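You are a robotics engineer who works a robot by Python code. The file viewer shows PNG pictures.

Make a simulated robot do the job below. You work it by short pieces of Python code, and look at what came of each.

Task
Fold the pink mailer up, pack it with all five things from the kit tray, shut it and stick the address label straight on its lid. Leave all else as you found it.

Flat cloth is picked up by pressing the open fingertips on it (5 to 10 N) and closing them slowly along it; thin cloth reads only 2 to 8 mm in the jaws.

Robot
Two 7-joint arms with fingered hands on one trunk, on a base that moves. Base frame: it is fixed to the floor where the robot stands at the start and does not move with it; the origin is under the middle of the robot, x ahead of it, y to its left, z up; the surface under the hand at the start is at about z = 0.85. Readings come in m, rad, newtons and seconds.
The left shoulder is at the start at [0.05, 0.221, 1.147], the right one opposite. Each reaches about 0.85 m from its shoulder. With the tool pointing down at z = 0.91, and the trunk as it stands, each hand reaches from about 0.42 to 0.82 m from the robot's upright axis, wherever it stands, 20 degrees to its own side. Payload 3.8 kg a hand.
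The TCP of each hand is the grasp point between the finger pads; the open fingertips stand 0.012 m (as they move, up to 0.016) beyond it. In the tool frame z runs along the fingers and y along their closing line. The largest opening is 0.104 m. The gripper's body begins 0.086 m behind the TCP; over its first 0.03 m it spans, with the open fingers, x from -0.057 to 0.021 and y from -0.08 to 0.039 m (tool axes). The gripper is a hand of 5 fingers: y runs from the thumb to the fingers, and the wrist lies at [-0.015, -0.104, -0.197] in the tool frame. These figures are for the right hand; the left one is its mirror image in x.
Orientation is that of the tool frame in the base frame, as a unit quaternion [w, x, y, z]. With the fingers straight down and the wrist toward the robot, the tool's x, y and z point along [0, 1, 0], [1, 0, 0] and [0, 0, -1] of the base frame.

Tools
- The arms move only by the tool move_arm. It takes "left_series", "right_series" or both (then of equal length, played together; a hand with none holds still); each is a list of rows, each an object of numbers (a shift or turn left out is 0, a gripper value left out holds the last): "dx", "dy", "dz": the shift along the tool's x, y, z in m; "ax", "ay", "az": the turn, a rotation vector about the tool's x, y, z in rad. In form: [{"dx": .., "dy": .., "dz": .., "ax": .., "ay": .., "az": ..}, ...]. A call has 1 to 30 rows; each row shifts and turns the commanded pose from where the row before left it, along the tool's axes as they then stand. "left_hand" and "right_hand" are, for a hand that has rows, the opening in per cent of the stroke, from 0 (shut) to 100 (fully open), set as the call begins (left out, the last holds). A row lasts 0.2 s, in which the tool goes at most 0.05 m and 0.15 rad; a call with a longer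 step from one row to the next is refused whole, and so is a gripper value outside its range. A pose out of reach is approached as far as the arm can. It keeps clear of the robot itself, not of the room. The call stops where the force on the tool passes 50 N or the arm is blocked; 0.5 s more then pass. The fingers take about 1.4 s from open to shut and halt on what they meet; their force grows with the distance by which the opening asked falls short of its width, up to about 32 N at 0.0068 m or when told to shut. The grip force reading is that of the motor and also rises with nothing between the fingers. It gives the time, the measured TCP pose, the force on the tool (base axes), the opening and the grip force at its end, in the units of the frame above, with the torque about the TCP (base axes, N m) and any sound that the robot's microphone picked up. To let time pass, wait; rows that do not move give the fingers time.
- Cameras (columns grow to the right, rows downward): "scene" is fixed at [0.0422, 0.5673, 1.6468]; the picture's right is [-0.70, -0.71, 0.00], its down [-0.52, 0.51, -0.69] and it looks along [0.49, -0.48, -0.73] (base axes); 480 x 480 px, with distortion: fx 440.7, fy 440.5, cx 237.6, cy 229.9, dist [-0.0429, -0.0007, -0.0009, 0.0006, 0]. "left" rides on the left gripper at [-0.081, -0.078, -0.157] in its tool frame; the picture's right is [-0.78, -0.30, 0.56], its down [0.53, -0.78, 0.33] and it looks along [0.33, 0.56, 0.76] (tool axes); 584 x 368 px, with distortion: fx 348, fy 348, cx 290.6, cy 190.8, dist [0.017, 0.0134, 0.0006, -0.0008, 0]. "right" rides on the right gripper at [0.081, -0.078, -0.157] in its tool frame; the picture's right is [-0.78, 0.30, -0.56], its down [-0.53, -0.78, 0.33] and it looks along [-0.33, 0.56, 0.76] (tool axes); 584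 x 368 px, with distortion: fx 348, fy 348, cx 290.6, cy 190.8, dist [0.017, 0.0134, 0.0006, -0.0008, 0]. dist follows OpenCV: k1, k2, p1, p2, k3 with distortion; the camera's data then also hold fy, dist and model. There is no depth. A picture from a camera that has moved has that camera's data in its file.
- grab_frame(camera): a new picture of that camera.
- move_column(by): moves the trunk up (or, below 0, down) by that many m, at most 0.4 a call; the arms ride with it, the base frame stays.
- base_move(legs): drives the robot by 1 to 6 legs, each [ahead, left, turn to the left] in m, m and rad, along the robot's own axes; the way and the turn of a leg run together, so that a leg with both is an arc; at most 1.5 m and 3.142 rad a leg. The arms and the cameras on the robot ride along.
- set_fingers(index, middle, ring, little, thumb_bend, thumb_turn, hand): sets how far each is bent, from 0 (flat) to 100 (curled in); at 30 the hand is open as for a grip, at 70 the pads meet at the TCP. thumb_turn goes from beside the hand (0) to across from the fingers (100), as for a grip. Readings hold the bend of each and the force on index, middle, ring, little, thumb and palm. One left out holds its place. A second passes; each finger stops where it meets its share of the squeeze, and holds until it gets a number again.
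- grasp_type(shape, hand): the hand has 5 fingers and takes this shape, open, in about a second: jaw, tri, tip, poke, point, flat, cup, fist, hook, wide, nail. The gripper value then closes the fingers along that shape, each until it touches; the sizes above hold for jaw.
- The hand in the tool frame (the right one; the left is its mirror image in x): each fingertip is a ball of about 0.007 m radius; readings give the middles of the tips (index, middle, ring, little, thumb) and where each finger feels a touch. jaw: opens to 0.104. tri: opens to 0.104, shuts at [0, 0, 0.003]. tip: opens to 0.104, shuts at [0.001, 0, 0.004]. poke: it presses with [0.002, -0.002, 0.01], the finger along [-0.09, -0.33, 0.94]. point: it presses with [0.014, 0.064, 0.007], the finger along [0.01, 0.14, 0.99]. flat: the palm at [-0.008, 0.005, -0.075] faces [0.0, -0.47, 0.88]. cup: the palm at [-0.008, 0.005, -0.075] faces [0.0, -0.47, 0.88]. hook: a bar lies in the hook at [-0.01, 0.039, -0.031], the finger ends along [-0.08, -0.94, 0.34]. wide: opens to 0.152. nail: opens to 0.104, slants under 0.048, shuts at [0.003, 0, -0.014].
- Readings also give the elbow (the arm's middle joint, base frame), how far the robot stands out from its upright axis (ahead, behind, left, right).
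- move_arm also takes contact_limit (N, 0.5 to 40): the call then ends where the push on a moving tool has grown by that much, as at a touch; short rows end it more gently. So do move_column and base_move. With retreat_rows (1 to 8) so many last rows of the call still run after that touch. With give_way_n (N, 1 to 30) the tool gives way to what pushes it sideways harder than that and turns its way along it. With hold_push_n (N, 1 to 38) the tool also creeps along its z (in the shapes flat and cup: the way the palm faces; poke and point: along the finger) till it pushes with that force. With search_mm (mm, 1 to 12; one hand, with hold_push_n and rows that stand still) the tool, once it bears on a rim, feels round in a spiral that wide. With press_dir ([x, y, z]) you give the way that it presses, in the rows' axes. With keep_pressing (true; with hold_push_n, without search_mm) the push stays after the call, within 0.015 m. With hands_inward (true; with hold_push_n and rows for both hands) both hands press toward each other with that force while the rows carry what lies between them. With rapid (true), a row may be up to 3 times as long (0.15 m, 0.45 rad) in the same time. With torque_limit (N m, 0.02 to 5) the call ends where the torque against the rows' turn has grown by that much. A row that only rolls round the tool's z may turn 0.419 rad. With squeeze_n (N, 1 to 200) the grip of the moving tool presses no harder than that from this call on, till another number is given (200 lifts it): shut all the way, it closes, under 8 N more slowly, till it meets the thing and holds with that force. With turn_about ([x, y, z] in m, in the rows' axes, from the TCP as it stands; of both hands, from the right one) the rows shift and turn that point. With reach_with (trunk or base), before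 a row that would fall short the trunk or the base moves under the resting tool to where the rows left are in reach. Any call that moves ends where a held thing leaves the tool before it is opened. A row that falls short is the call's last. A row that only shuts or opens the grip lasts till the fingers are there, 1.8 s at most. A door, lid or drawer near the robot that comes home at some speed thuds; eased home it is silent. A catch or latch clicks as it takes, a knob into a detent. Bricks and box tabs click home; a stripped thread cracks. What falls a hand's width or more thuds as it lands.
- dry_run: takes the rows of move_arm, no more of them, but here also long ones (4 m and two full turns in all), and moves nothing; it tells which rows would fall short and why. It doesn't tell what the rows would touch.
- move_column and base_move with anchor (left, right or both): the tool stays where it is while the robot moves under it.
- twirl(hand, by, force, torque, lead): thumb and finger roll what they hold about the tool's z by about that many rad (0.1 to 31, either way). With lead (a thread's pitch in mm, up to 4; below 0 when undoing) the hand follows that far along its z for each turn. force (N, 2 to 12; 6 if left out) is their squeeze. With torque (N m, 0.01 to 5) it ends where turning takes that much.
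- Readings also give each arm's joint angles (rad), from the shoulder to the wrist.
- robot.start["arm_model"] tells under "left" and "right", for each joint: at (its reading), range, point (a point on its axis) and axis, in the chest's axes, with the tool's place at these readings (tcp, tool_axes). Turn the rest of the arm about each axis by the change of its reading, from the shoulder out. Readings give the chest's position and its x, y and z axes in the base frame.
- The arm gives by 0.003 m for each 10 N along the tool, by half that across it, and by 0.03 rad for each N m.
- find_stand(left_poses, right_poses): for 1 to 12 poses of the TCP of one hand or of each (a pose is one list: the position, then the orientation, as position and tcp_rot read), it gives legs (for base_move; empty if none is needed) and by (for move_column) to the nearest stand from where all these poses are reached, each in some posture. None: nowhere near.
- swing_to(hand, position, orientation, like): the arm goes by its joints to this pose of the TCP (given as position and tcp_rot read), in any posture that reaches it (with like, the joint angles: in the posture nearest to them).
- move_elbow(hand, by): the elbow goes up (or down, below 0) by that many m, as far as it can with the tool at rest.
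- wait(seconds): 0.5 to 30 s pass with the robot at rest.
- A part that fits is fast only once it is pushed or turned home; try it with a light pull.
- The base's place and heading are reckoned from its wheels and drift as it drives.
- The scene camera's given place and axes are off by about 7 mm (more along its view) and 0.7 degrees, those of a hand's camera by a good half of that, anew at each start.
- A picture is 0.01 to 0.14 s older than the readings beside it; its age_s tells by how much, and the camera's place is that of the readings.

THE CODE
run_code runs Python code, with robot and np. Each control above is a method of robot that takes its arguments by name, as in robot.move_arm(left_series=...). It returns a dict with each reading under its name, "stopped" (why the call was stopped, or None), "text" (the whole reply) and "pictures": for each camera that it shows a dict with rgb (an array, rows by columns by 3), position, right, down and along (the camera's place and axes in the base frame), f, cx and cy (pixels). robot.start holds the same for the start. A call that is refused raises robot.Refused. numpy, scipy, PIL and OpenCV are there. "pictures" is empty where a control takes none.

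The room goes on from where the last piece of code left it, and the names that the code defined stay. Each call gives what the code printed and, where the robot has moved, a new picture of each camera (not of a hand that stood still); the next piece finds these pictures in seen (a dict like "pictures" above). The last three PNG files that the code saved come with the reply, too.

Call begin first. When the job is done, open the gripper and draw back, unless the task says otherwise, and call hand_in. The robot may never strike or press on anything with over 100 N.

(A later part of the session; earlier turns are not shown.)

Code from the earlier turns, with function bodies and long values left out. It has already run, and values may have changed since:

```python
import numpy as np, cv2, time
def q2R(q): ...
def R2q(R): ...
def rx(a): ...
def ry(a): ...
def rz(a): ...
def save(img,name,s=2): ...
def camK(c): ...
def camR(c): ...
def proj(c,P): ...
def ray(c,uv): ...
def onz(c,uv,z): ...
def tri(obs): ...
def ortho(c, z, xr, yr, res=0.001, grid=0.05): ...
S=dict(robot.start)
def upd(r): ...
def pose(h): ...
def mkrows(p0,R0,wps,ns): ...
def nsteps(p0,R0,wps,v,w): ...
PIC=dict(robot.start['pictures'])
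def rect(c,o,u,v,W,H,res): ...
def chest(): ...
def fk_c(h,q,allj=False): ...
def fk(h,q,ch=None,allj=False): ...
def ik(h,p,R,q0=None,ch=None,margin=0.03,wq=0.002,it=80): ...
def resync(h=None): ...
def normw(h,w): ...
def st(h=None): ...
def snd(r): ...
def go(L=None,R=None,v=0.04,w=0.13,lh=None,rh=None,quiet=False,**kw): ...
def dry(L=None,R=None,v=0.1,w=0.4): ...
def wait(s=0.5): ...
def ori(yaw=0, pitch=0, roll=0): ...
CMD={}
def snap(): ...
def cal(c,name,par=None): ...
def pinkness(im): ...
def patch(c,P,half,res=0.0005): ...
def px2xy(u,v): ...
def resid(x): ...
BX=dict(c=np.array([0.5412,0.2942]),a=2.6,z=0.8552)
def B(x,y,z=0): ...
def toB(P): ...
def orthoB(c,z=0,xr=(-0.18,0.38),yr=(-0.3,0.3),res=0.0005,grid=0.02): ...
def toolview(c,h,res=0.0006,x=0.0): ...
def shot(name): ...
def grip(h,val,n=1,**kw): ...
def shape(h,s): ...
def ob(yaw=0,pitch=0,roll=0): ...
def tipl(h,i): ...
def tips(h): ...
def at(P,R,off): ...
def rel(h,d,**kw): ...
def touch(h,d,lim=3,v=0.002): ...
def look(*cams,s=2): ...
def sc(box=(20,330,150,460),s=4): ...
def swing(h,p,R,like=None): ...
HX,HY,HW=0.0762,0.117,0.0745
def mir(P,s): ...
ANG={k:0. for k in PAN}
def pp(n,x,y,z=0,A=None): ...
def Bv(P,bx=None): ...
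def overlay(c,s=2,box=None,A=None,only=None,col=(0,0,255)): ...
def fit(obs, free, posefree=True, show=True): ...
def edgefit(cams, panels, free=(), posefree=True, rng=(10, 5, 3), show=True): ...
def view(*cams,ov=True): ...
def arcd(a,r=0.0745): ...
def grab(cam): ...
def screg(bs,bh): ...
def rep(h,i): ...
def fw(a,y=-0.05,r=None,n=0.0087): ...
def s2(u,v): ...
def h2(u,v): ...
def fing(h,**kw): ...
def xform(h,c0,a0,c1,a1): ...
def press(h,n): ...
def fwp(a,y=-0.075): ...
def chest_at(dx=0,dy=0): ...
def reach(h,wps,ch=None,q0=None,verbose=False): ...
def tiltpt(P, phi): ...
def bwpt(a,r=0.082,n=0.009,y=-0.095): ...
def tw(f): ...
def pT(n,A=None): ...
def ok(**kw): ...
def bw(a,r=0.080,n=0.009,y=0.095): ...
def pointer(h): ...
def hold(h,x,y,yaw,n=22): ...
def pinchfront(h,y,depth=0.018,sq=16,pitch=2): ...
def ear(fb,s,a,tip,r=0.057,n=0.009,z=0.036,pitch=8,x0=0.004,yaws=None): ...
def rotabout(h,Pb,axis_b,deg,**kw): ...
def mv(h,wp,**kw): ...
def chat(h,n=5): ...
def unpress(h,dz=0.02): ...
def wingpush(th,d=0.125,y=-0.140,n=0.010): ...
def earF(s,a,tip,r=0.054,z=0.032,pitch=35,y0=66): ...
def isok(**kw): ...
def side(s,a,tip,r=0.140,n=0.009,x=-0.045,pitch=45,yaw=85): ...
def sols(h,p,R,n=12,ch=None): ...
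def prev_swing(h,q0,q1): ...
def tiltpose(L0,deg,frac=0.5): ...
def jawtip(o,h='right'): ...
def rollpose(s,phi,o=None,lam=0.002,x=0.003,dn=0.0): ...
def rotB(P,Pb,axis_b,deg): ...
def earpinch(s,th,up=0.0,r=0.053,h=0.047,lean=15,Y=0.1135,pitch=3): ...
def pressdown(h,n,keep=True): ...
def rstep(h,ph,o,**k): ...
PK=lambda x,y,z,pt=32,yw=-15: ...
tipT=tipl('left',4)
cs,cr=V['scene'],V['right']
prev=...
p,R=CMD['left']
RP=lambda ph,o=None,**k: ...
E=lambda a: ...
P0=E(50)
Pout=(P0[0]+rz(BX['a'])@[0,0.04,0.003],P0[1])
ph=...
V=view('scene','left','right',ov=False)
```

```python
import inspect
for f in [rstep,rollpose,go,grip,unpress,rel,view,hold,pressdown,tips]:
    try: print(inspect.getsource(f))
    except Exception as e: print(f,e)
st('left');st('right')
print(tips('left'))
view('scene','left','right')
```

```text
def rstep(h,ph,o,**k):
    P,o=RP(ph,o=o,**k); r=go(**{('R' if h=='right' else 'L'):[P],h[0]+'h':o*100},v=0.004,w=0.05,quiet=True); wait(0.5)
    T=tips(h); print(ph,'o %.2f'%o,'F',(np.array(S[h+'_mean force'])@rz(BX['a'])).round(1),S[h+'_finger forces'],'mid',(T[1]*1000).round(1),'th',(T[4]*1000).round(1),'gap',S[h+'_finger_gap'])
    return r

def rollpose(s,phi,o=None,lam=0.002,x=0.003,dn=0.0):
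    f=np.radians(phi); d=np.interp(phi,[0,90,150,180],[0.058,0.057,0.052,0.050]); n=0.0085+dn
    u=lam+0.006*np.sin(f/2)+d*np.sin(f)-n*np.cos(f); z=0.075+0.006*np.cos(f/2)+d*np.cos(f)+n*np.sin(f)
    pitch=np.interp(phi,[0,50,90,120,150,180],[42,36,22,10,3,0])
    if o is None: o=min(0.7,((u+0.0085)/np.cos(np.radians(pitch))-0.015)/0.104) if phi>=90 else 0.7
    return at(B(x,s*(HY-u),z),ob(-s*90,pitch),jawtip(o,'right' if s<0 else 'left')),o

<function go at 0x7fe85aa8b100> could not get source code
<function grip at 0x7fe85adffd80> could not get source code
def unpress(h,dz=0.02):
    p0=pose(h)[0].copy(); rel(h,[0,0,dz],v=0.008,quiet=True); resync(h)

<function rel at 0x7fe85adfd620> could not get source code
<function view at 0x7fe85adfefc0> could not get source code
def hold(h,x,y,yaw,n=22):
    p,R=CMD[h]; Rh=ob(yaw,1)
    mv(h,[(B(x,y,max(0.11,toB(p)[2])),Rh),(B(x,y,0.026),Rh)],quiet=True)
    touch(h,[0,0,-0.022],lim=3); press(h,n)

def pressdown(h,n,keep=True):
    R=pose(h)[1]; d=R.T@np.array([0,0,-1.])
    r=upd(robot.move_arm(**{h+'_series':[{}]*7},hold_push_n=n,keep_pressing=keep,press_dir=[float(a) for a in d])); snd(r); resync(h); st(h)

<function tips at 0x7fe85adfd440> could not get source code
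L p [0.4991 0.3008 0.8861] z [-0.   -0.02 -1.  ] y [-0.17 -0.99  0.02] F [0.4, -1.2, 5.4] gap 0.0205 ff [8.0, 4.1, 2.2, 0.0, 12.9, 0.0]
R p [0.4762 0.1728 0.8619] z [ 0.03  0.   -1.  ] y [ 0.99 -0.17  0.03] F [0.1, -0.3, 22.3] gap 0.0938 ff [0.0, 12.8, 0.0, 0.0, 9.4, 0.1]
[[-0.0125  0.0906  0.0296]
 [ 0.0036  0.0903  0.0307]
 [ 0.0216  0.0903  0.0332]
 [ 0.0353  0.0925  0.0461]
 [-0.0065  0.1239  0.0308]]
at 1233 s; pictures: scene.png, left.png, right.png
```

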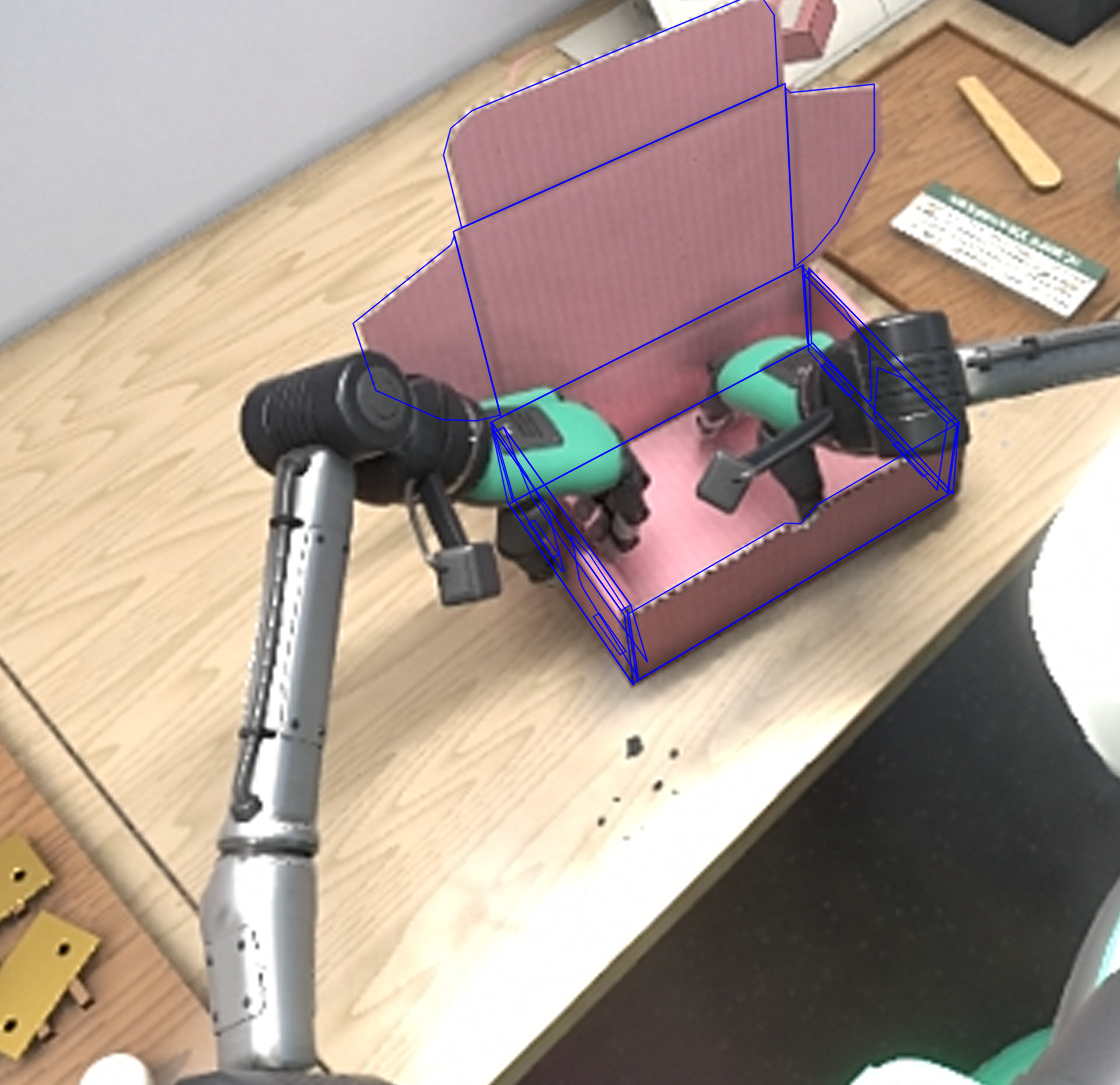

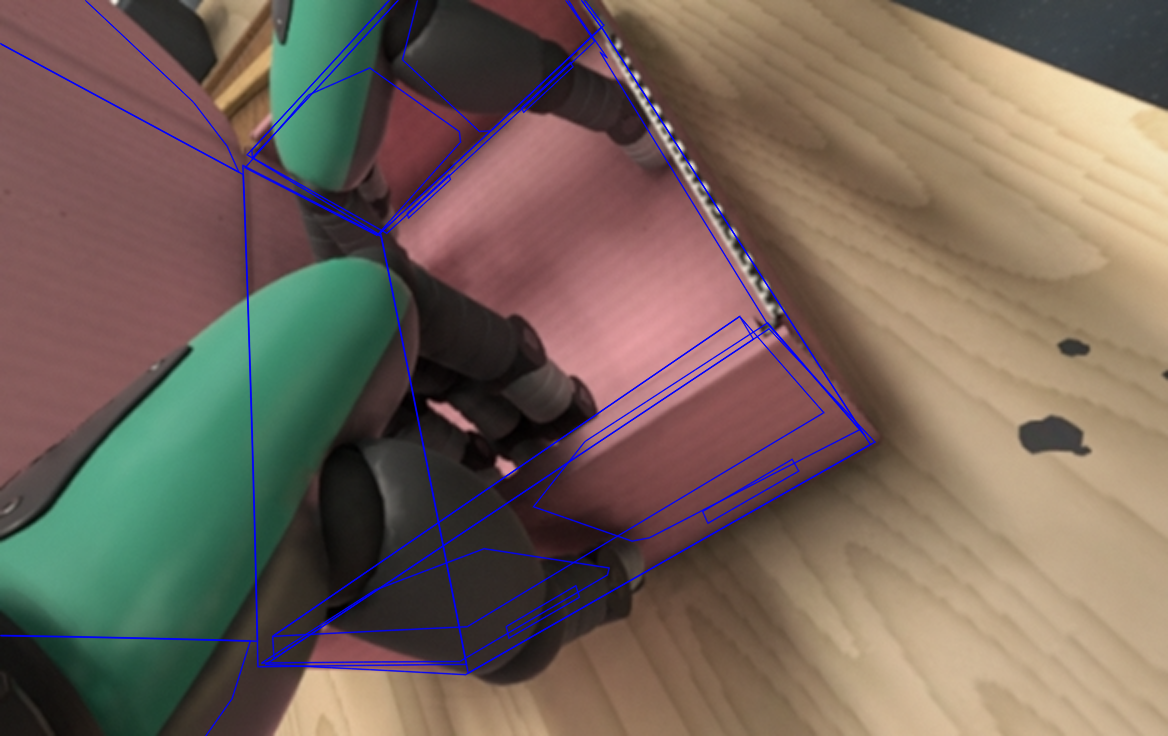

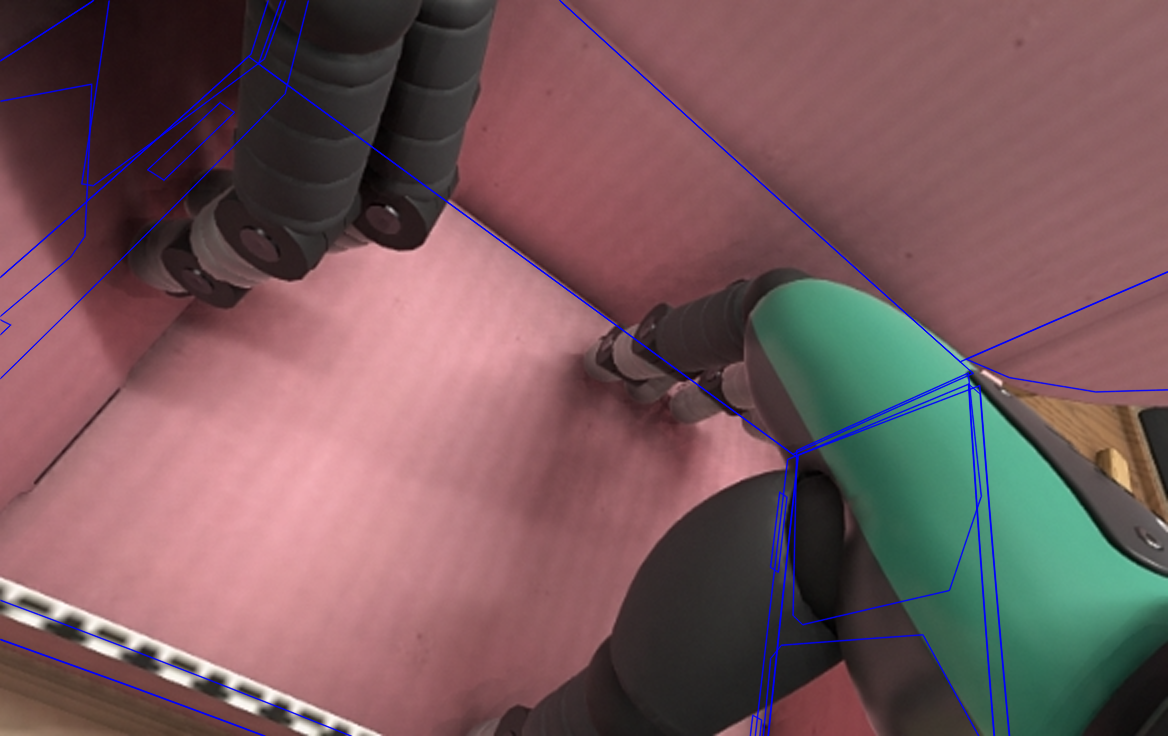

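```python
for i in range(3):
    rel('left',[0,0,0.0012],v=0.004,quiet=True); wait(0.5)
    T=tips('left'); print((np.array(S['left_mean force'])@rz(BX['a'])).round(1),S['left_finger forces'],(T[1]*1000).round(1),(T[4]*1000).round(1),S['left_finger_gap'])
view('right',ov=False)
```

```text
err [-1.4 -2.9  2.6] 0.4 deg | L p [0.4986 0.3008 0.8862] z [ 0.   -0.01 -1.  ] y [-0.17 -0.99  0.01] F [2.5, -2.6, 3.7] gap 0.0202 ff [8.4, 4.1, 1.6, 0.1, 11.6, 0.1]
[ 2.6 -2.4  4.8] [8.3, 4.1, 1.6, 0.0, 11.6, 0.0] [ 3.2 90.5 31.1] [ -7.  123.8  31.1] 0.0201
[ 0.6 -2.2  1.2] [7.8, 4.0, 1.8, 0.1, 11.1, 0.0] [ 3.5 90.7 31.3] [ -6.  123.5  31. ] 0.0197
[ 0.3 -3.1 -0.2] [7.2, 4.5, 1.4, 0.0, 10.6, 0.0] [ 4.3 90.7 33.2] [ -5.4 123.3  32.8] 0.0187
at 1238 s; pictures: scene, right.png
```

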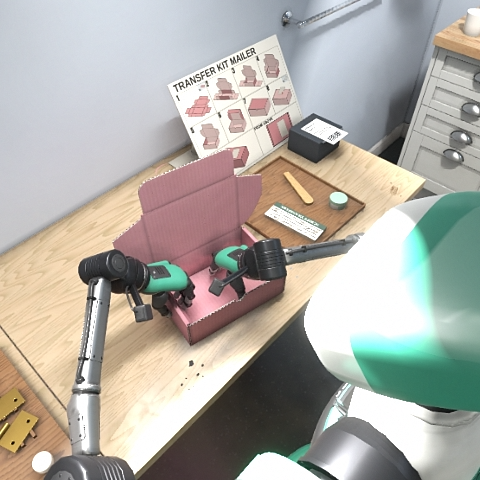

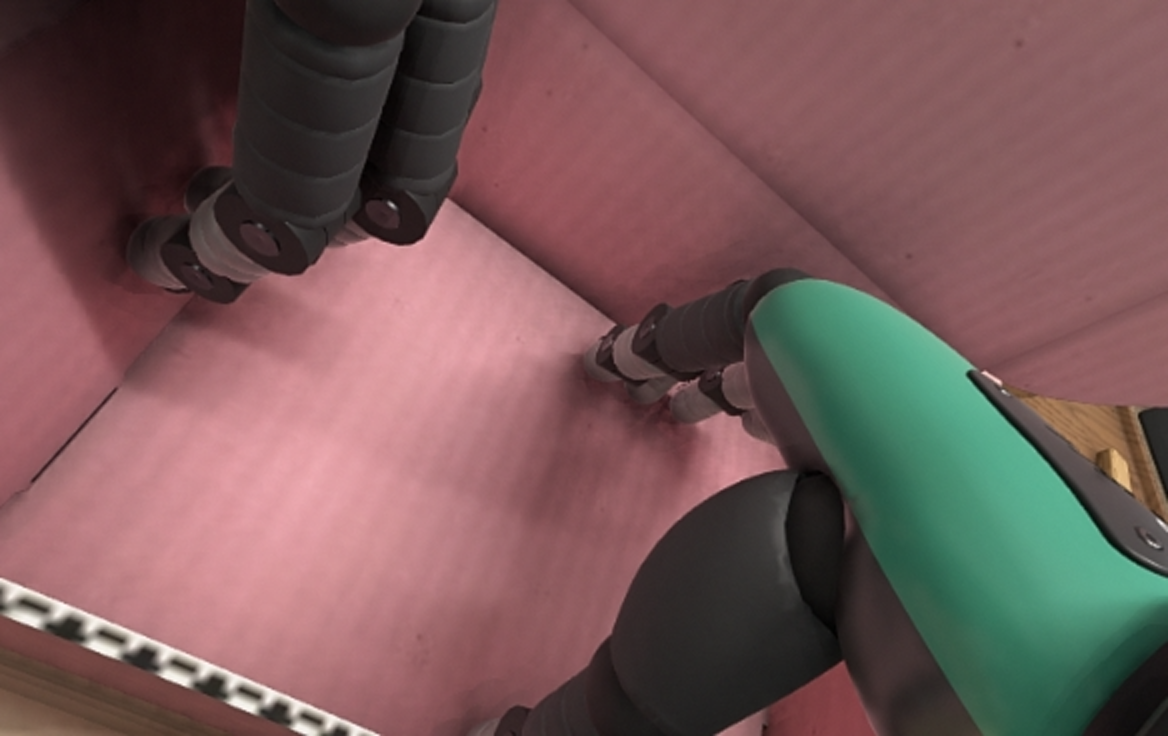

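```python
def pr(h='left'):
    T=tips(h); print((np.array(S[h+'_mean force'])@rz(BX['a'])).round(1),S[h+'_finger forces'],(T[1]*1000).round(1),(T[4]*1000).round(1),S[h+'_finger_gap'])
for i in range(2):
    rel('left',[0,0,0.0012],v=0.004,quiet=True); wait(0.5); pr()
grip('left',8,6,squeeze_n=22); wait(0.5); pr()
view('right',ov=False)
```

```text
[ 1.9 -4.4  0.4] [7.9, 4.6, 1.4, 0.0, 10.2, 0.0] [ 4.2 91.8 31.4] [ -5.4 123.4  32.8] 0.0188
[ 2.6 -4.9 -0.3] [7.6, 4.5, 1.5, 0.0, 9.5, 0.0] [ 4.2 92.  31.6] [ -5.4 123.6  33.1] 0.0188
[ 2.   0.6 -0.1] [8.8, 3.8, 1.1, 0.0, 15.8, 0.1] [ 3.9 95.4 32.5] [ -7.5 122.9  32.7] 0.0159
at 1245 s; pictures: scene, right.png
```

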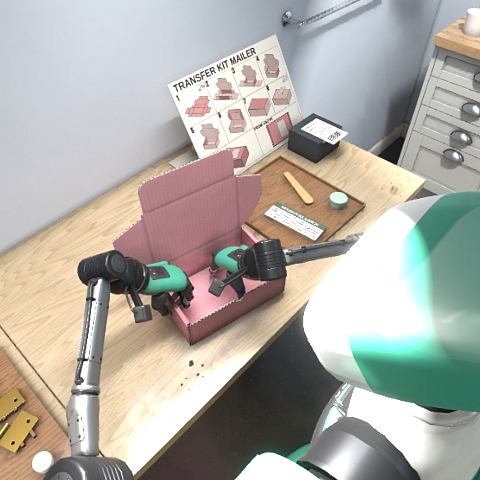

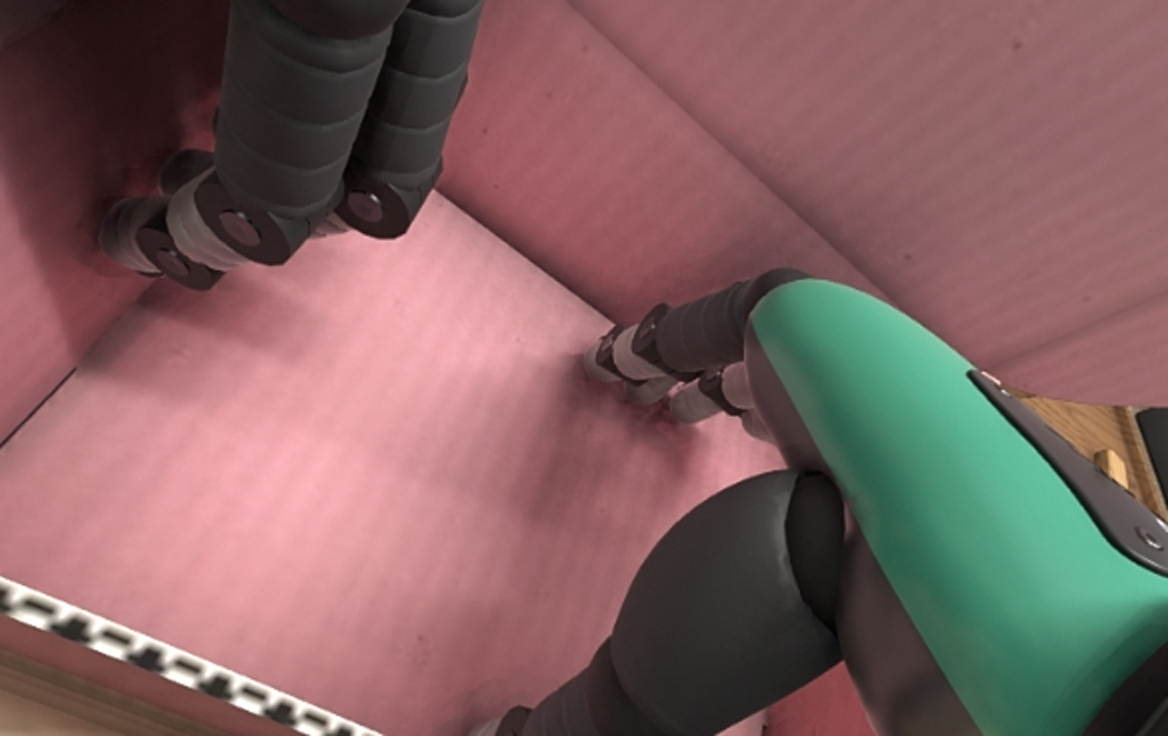

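```python
rel('left',[0,0.002,0.0005],v=0.004,quiet=True); wait(0.5); pr()
grip('left',3,6,squeeze_n=28); wait(0.5); pr()
rel('left',[0,0.002,0.0],v=0.004,quiet=True); wait(0.5); pr()
view('right',ov=False)
```

```text
[ 0.7  2.5 -1.2] [7.3, 3.4, 1.1, 0.2, 14.8, 0.0] [  4.2 100.9  31.5] [ -6.4 121.8  31.4] 0.0117
[-0.3  3.9 -0.1] [7.7, 3.1, 1.0, 1.5, 16.7, 0.0] [  4.  103.5  33.7] [ -8.1 121.8  33.2] 0.0069
[ 2.   0.5 -0.2] [6.6, 3.0, 1.2, 1.6, 12.2, 0.1] [  5.1 103.2  30.3] [ -5.7 123.7  31.9] 0.0045
at 1252 s; pictures: scene, left, right.png
```

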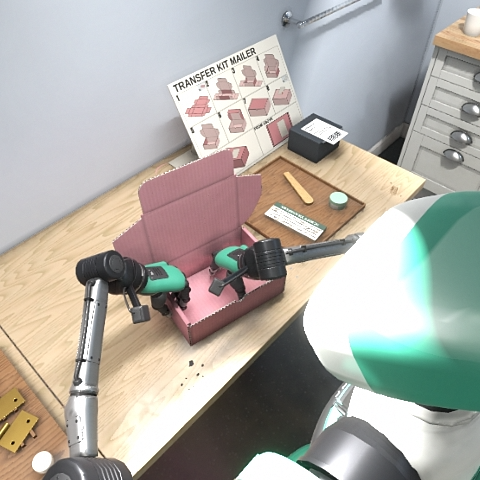

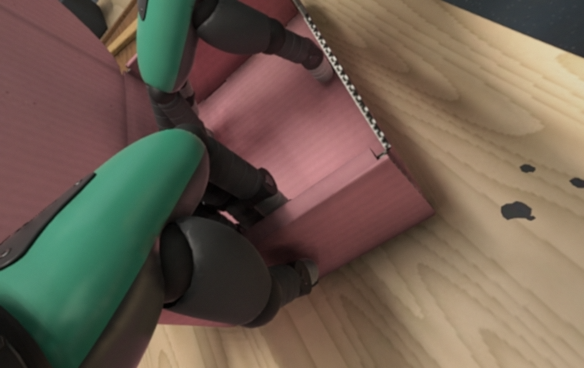

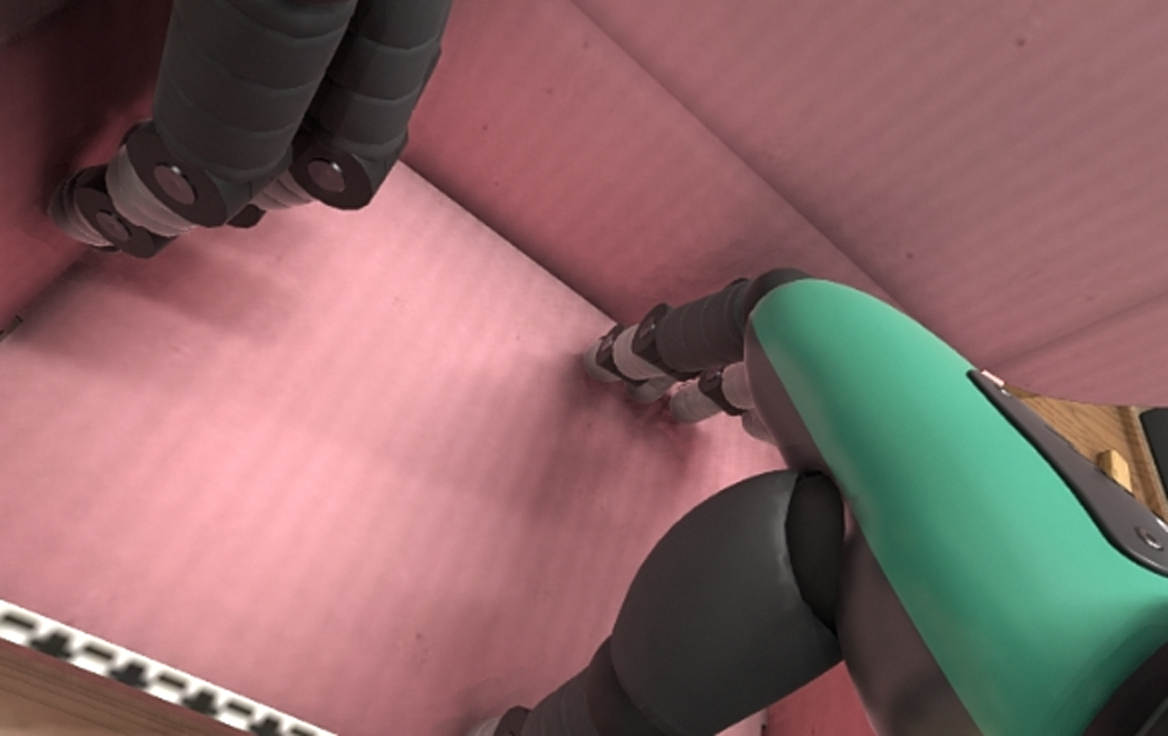

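```python
print(S.get('text','')[-600:])
r=grip('left',0,6,squeeze_n=32); wait(0.5); pr()
r=rel('left',[0,0.0015,0.0],v=0.004,quiet=True); wait(0.5); pr()
print(tips('left'))
view('right',ov=False)
```

```text
_fingertips: [[0.0059, 0.0569, 0.0027], [-0.0112, 0.0589, 0.0033], [-0.028, 0.06, -0.0002], [-0.0434, 0.0561, -0.0196], [0.0013, -0.0592, 0.0013]]
right_touch: [-, [-0.0113, 0.0617, 0.0101], -, -, [0.0029, -0.0659, 0.0064]]
right_joint angles: [0.894, 0.749, -1.011, 2.18, 0.394, -1.662, 1.272]
right_elbow: [0.2342, -0.1178, 0.9861]
trunk travel left (down, up): [-0.222, 0.234]
robot x, y, heading: [-0.0021, 0.2784, 0.031]
stands out: [0.591, 0.351, 0.405, 0.471]
chest position: [0.0118, 0.279, 1.1502]
chest axes: [[0.9893, 0.0295, -0.1429], [-0.0298, 0.9996, -0.0002], [0.1428, 0.0045, 0.9897]]
[ 1.8  0.2 -0.2] [15.3, 7.4, 2.7, 3.4, 29.8, 0.1] [  4.8 104.   31.5] [ -6.3 122.7  31.5] 0.0018
[ 3.  -1.7 -0.3] [15.6, 7.7, 3.1, 4.0, 28.8, 0.1] [  4.7 104.2  31.6] [ -6.3 122.9  31.6] 0.0017
[[-0.013   0.1043  0.031 ]
 [ 0.0047  0.1042  0.0316]
 [ 0.0205  0.1042  0.0361]
 [ 0.036   0.1048  0.0475]
 [-0.0063  0.1229  0.0316]]
at 1258 s; pictures: scene, right.png
```

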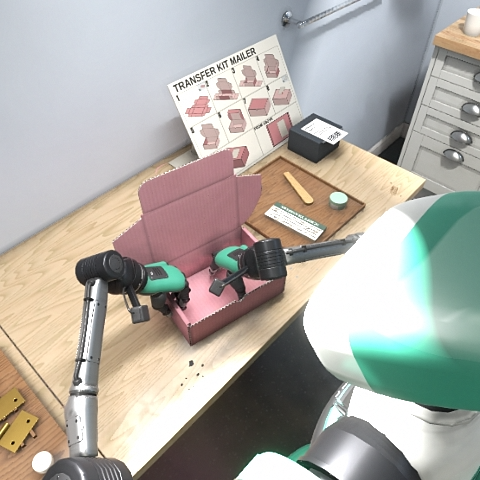

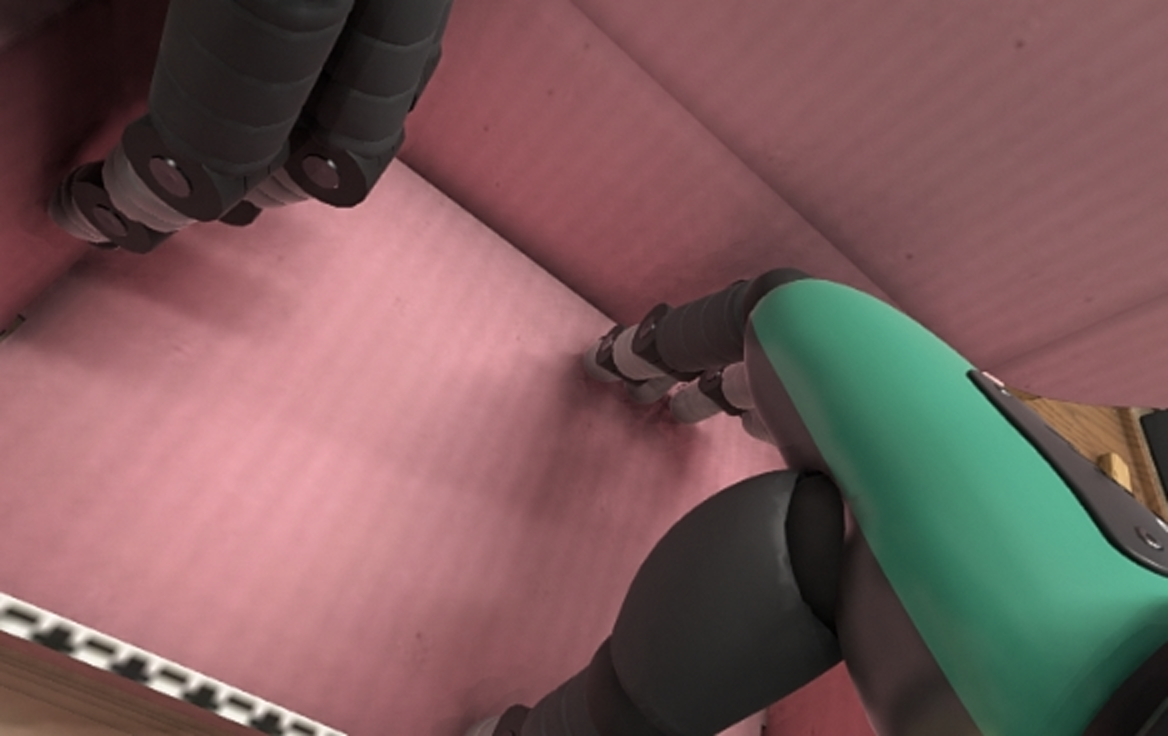

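```python
r=rel('left',[0,0.0015,0.0],v=0.004,quiet=True); wait(0.5); pr()
for i in range(3):
    r=rel('left',[0,0.0,-0.0015],v=0.004,quiet=True); wait(0.5); pr()
view('right',ov=False)
```

```text
[ 2.  -3.2 -0.1] [15.4, 7.4, 2.7, 5.4, 27.7, 0.1] [  4.  105.   34.1] [ -7.  123.8  34.1] 0.0017
 err [-1.6 -2.7  2.6] 0.6 deg | L p [0.4995 0.3079 0.89  ] z [ 0.   -0.01 -1.  ] y [-0.18 -0.98  0.01] F [2.7, -4.7, 0.0] gap 0.0017 ff [15.8, 7.6, 2.9, 5.6, 27.8, 0.0]
[ 1.7 -4.5 -0.3] [16.0, 7.9, 2.7, 5.6, 27.9, 0.0] [  3.8 105.3  34. ] [ -7.9 123.7  34.5] 0.0017
 err [-1.7 -2.4  4. ] 0.8 deg | L p [0.4994 0.3082 0.8899] z [ 0.01 -0.01 -1.  ] y [-0.18 -0.98  0.01] F [1.3, -6.0, 1.2] gap 0.0017 ff [16.4, 8.0, 2.9, 6.9, 28.9, 0.1]
[ 2.6 -5.5  0.4] [16.5, 8.1, 2.9, 6.8, 28.9, 0.0] [  3.7 105.4  34. ] [ -8.7 123.9  34.5] 0.0017
 err [-1.6 -2.5  5.4] 0.8 deg | L p [0.4995 0.3081 0.8898] z [ 0.   -0.01 -1.  ] y [-0.18 -0.98  0.01] F [1.0, -5.0, 3.9] gap 0.0017 ff [16.1, 7.9, 2.9, 6.6, 29.8, 0.0]
[ 0.9 -4.   2. ] [16.2, 8.0, 2.8, 6.8, 29.5, 0.0] [  3.8 105.3  33.8] [ -8.6 123.9  34.4] 0.0017
at 1264 s; pictures: scene, right.png
```

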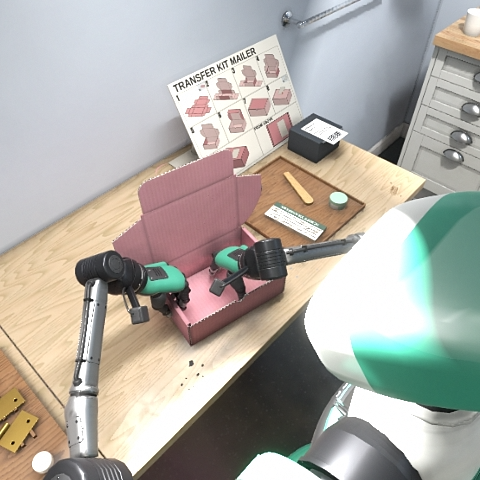

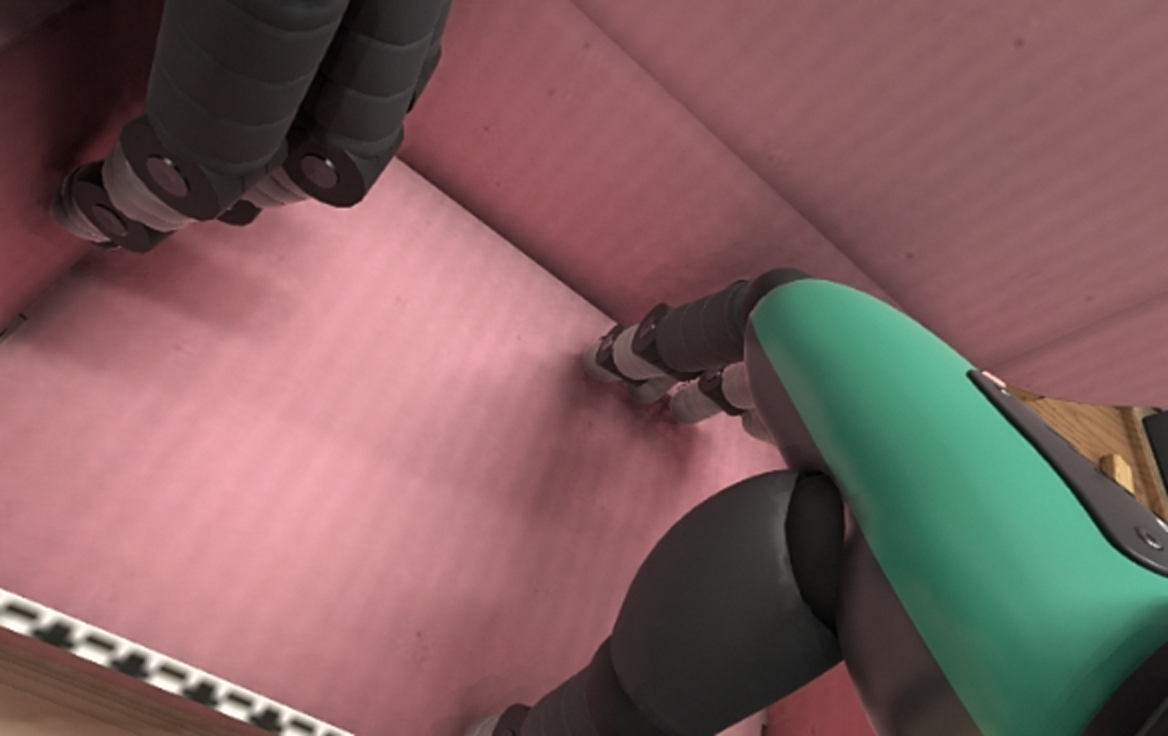

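```python
rel('left',[0,-0.002,0.0],v=0.004,quiet=True); wait(0.5); pr()
unpress('right',0.02)
p,R=CMD['right']; mv('right',(B(-0.01,-0.01,0.125),R),v=0.02,quiet=True)
wait(0.5); pr()
Rp=ob(15,32); 
print(isok(R=[at(B(-0.054,0.1105,0.12),Rp,[0.003,0,0.003]),at(B(-0.054,0.1105,0.08),Rp,[0.003,0,0.003])]))
view('scene','right','left')
```

```text
err [-1.6 -0.9  5.3] 0.6 deg | L p [0.4992 0.3077 0.8897] z [ 0.   -0.01 -1.  ] y [-0.18 -0.98  0.01] F [0.4, -1.2, 2.8] gap 0.0016 ff [14.8, 7.4, 2.5, 7.5, 31.2, 0.1]
[ 0.6 -0.9  3. ] [14.9, 7.4, 2.4, 7.6, 31.5, 0.0] [  4.6 104.5  33.7] [ -7.9 124.1  34.9] 0.0016
 err [ -0.7  -0.6 -11.9] 1.3 deg | R p [0.4756 0.1733 0.8709] z [ 0.01 -0.   -1.  ] y [ 0.99 -0.17  0.01] F [1.6, -0.1, -0.5] gap 0.0973 ff [0.0, 0.0, 0.1, 0.0, 2.3, 0.0]
[-1.   0.1  4.9] [17.7, 7.6, 1.3, 2.7, 29.4, 0.0] [  6.8 105.8  33.9] [ -7.1 123.   33.7] 0.0014
ok
at 1271 s; pictures: scene, right, scene.png, right.png, left.png
```

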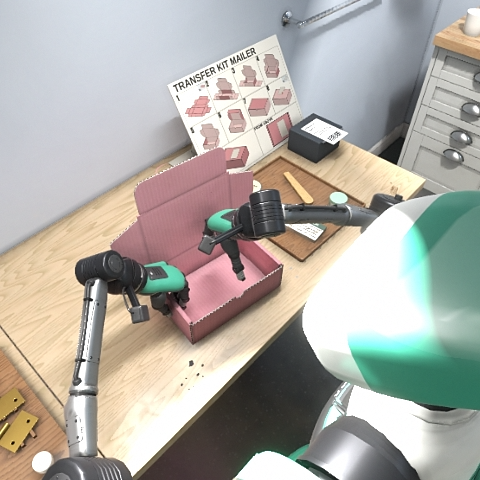

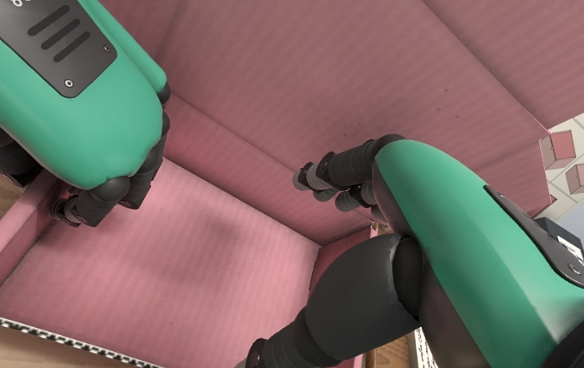

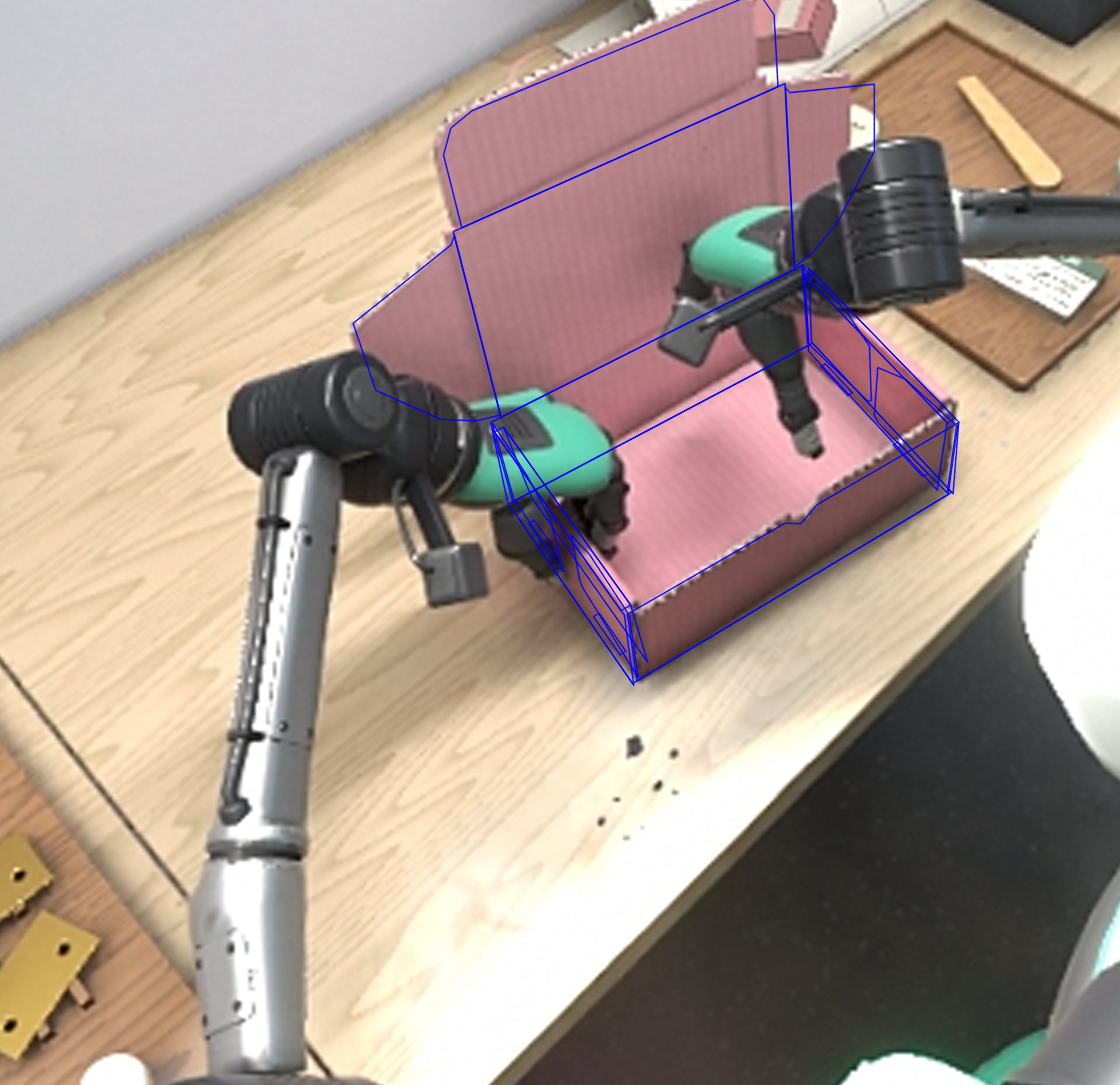

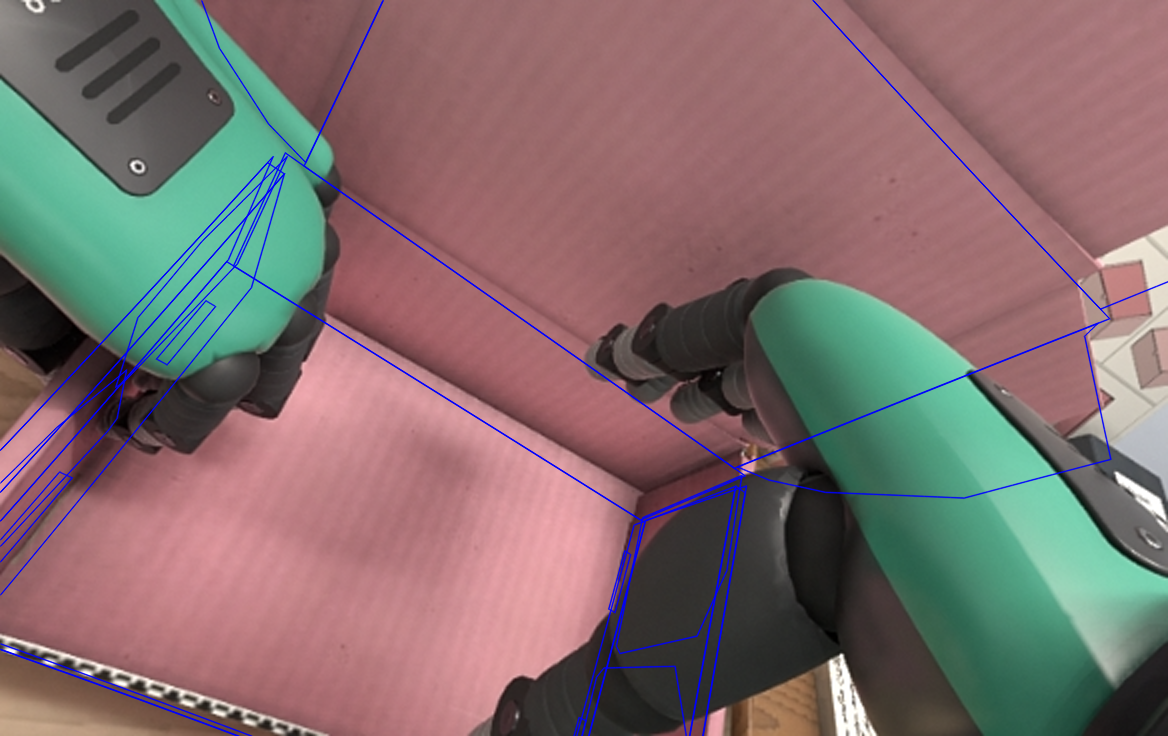

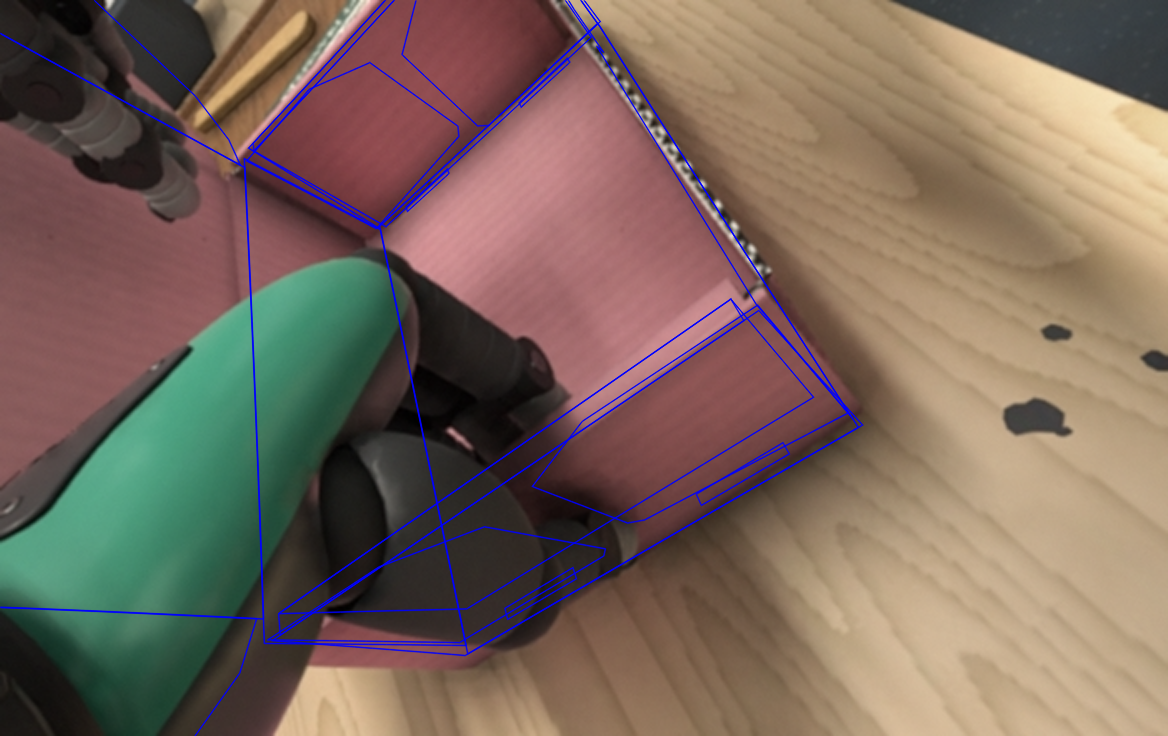

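```python
c=PIC['scene']; cr=PIC['right']; cl=PIC['left']
fit([(c,'front',-.151,.114,*s2(637,612)),(c,'front',-.151,-.114,*s2(955,403)),(c,'base',-HX,HY,*s2(640,686)),(c,'base',-HX,-HY,*s2(951,473)),
     (cr,'base',0.075,-0.110,*h2(640,492)),(cl,'sL',-0.0775,HY,*h2(863,407))],[])
shape('right','poke')
Rp=ob(15,32); off=tipl('right',0); print(off)
mv('right',[at(B(-0.054,0.03,0.125),Rp,off),at(B(-0.054,0.1105,0.105),Rp,off)],v=0.025,quiet=True)
print(tips('right')[0]); pr()
view('right','left')
```

```text
BX {'c': array([0.4921, 0.1927]), 'a': np.float64(-6.014393010160658), 'z': 0.8525} {} res [0.1 1.3 1.4 1.9 4.  1.7]
[0.0018 0.0049 0.0045]
  >> right hand out of reach, approached as far as the arm can: row 4 (row 4: joint 4 at its end (1 is at the shoulder); short by 0.004 m and 0.035 rad)
L p [0.5017 0.3073 0.888 ] z [-0.   -0.01 -1.  ] y [-0.17 -0.99  0.01] F [1.5, -1.1, 4.5] gap 0.0015 ff [19.1, 8.0, 1.2, 2.9, 30.5, 0.0]
R p [0.4459 0.214  0.9782] z [ 0.4   0.04 -0.91] y [0.91 0.06 0.4 ] F [-1.0, -0.4, 0.4] gap 0.0001 ff [0.1, 0.1, 0.0, 0.0, 0.1, 0.0]
Traceback (most recent call last):
  File "code160", line 6, in <module>
    mv('right',[at(B(-0.054,0.03,0.125),Rp,off),at(B(-0.054,0.1105,0.105),Rp,off)],v=0.025,quiet=True)
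    ~~^^^^^^^^^^^^^^^^^^^^^^^^^^^^^^^^^^^^^^^^^^^^^^^^^^^^^^^^^^^^^^^^^^^^^^^^^^^^^^^^^^^^^^^^^^^^^^^^
  File "code90", line 1, in mv
    def mv(h,wp,**kw): return go(**{('L' if h=='left' else 'R'):wp},**kw)
                              ~~^^^^^^^^^^^^^^^^^^^^^^^^^^^^^^^^^^^^^^^^^
RuntimeError: fell short
at 1274 s; pictures: scene, right
```

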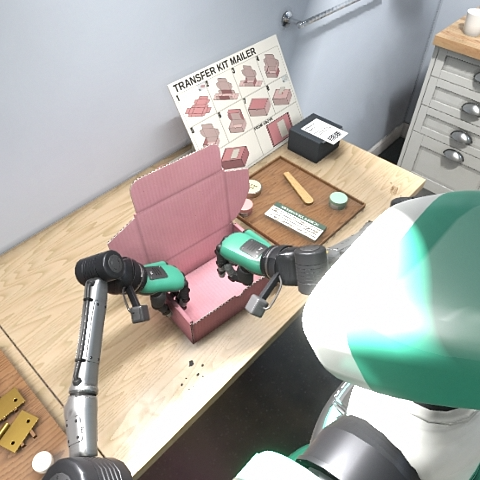

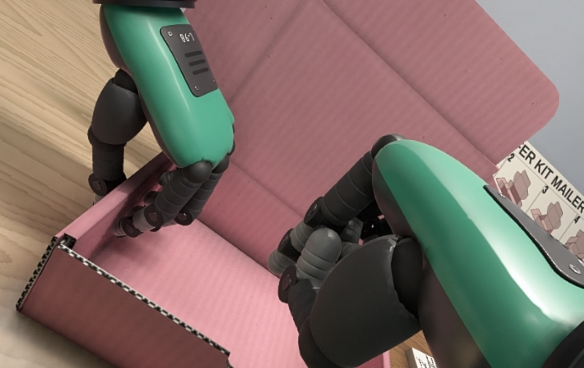

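```python
wait(1.0); pr(); view('scene','right','left')
```

```text
[ 1.1 -0.8  4.8] [19.1, 7.9, 1.2, 2.9, 30.5, 0.1] [  6.6 106.2  32.2] [ -2.8 123.7  31.8] 0.0015
at 1275 s; pictures: scene, scene.png, right.png, left.png
```

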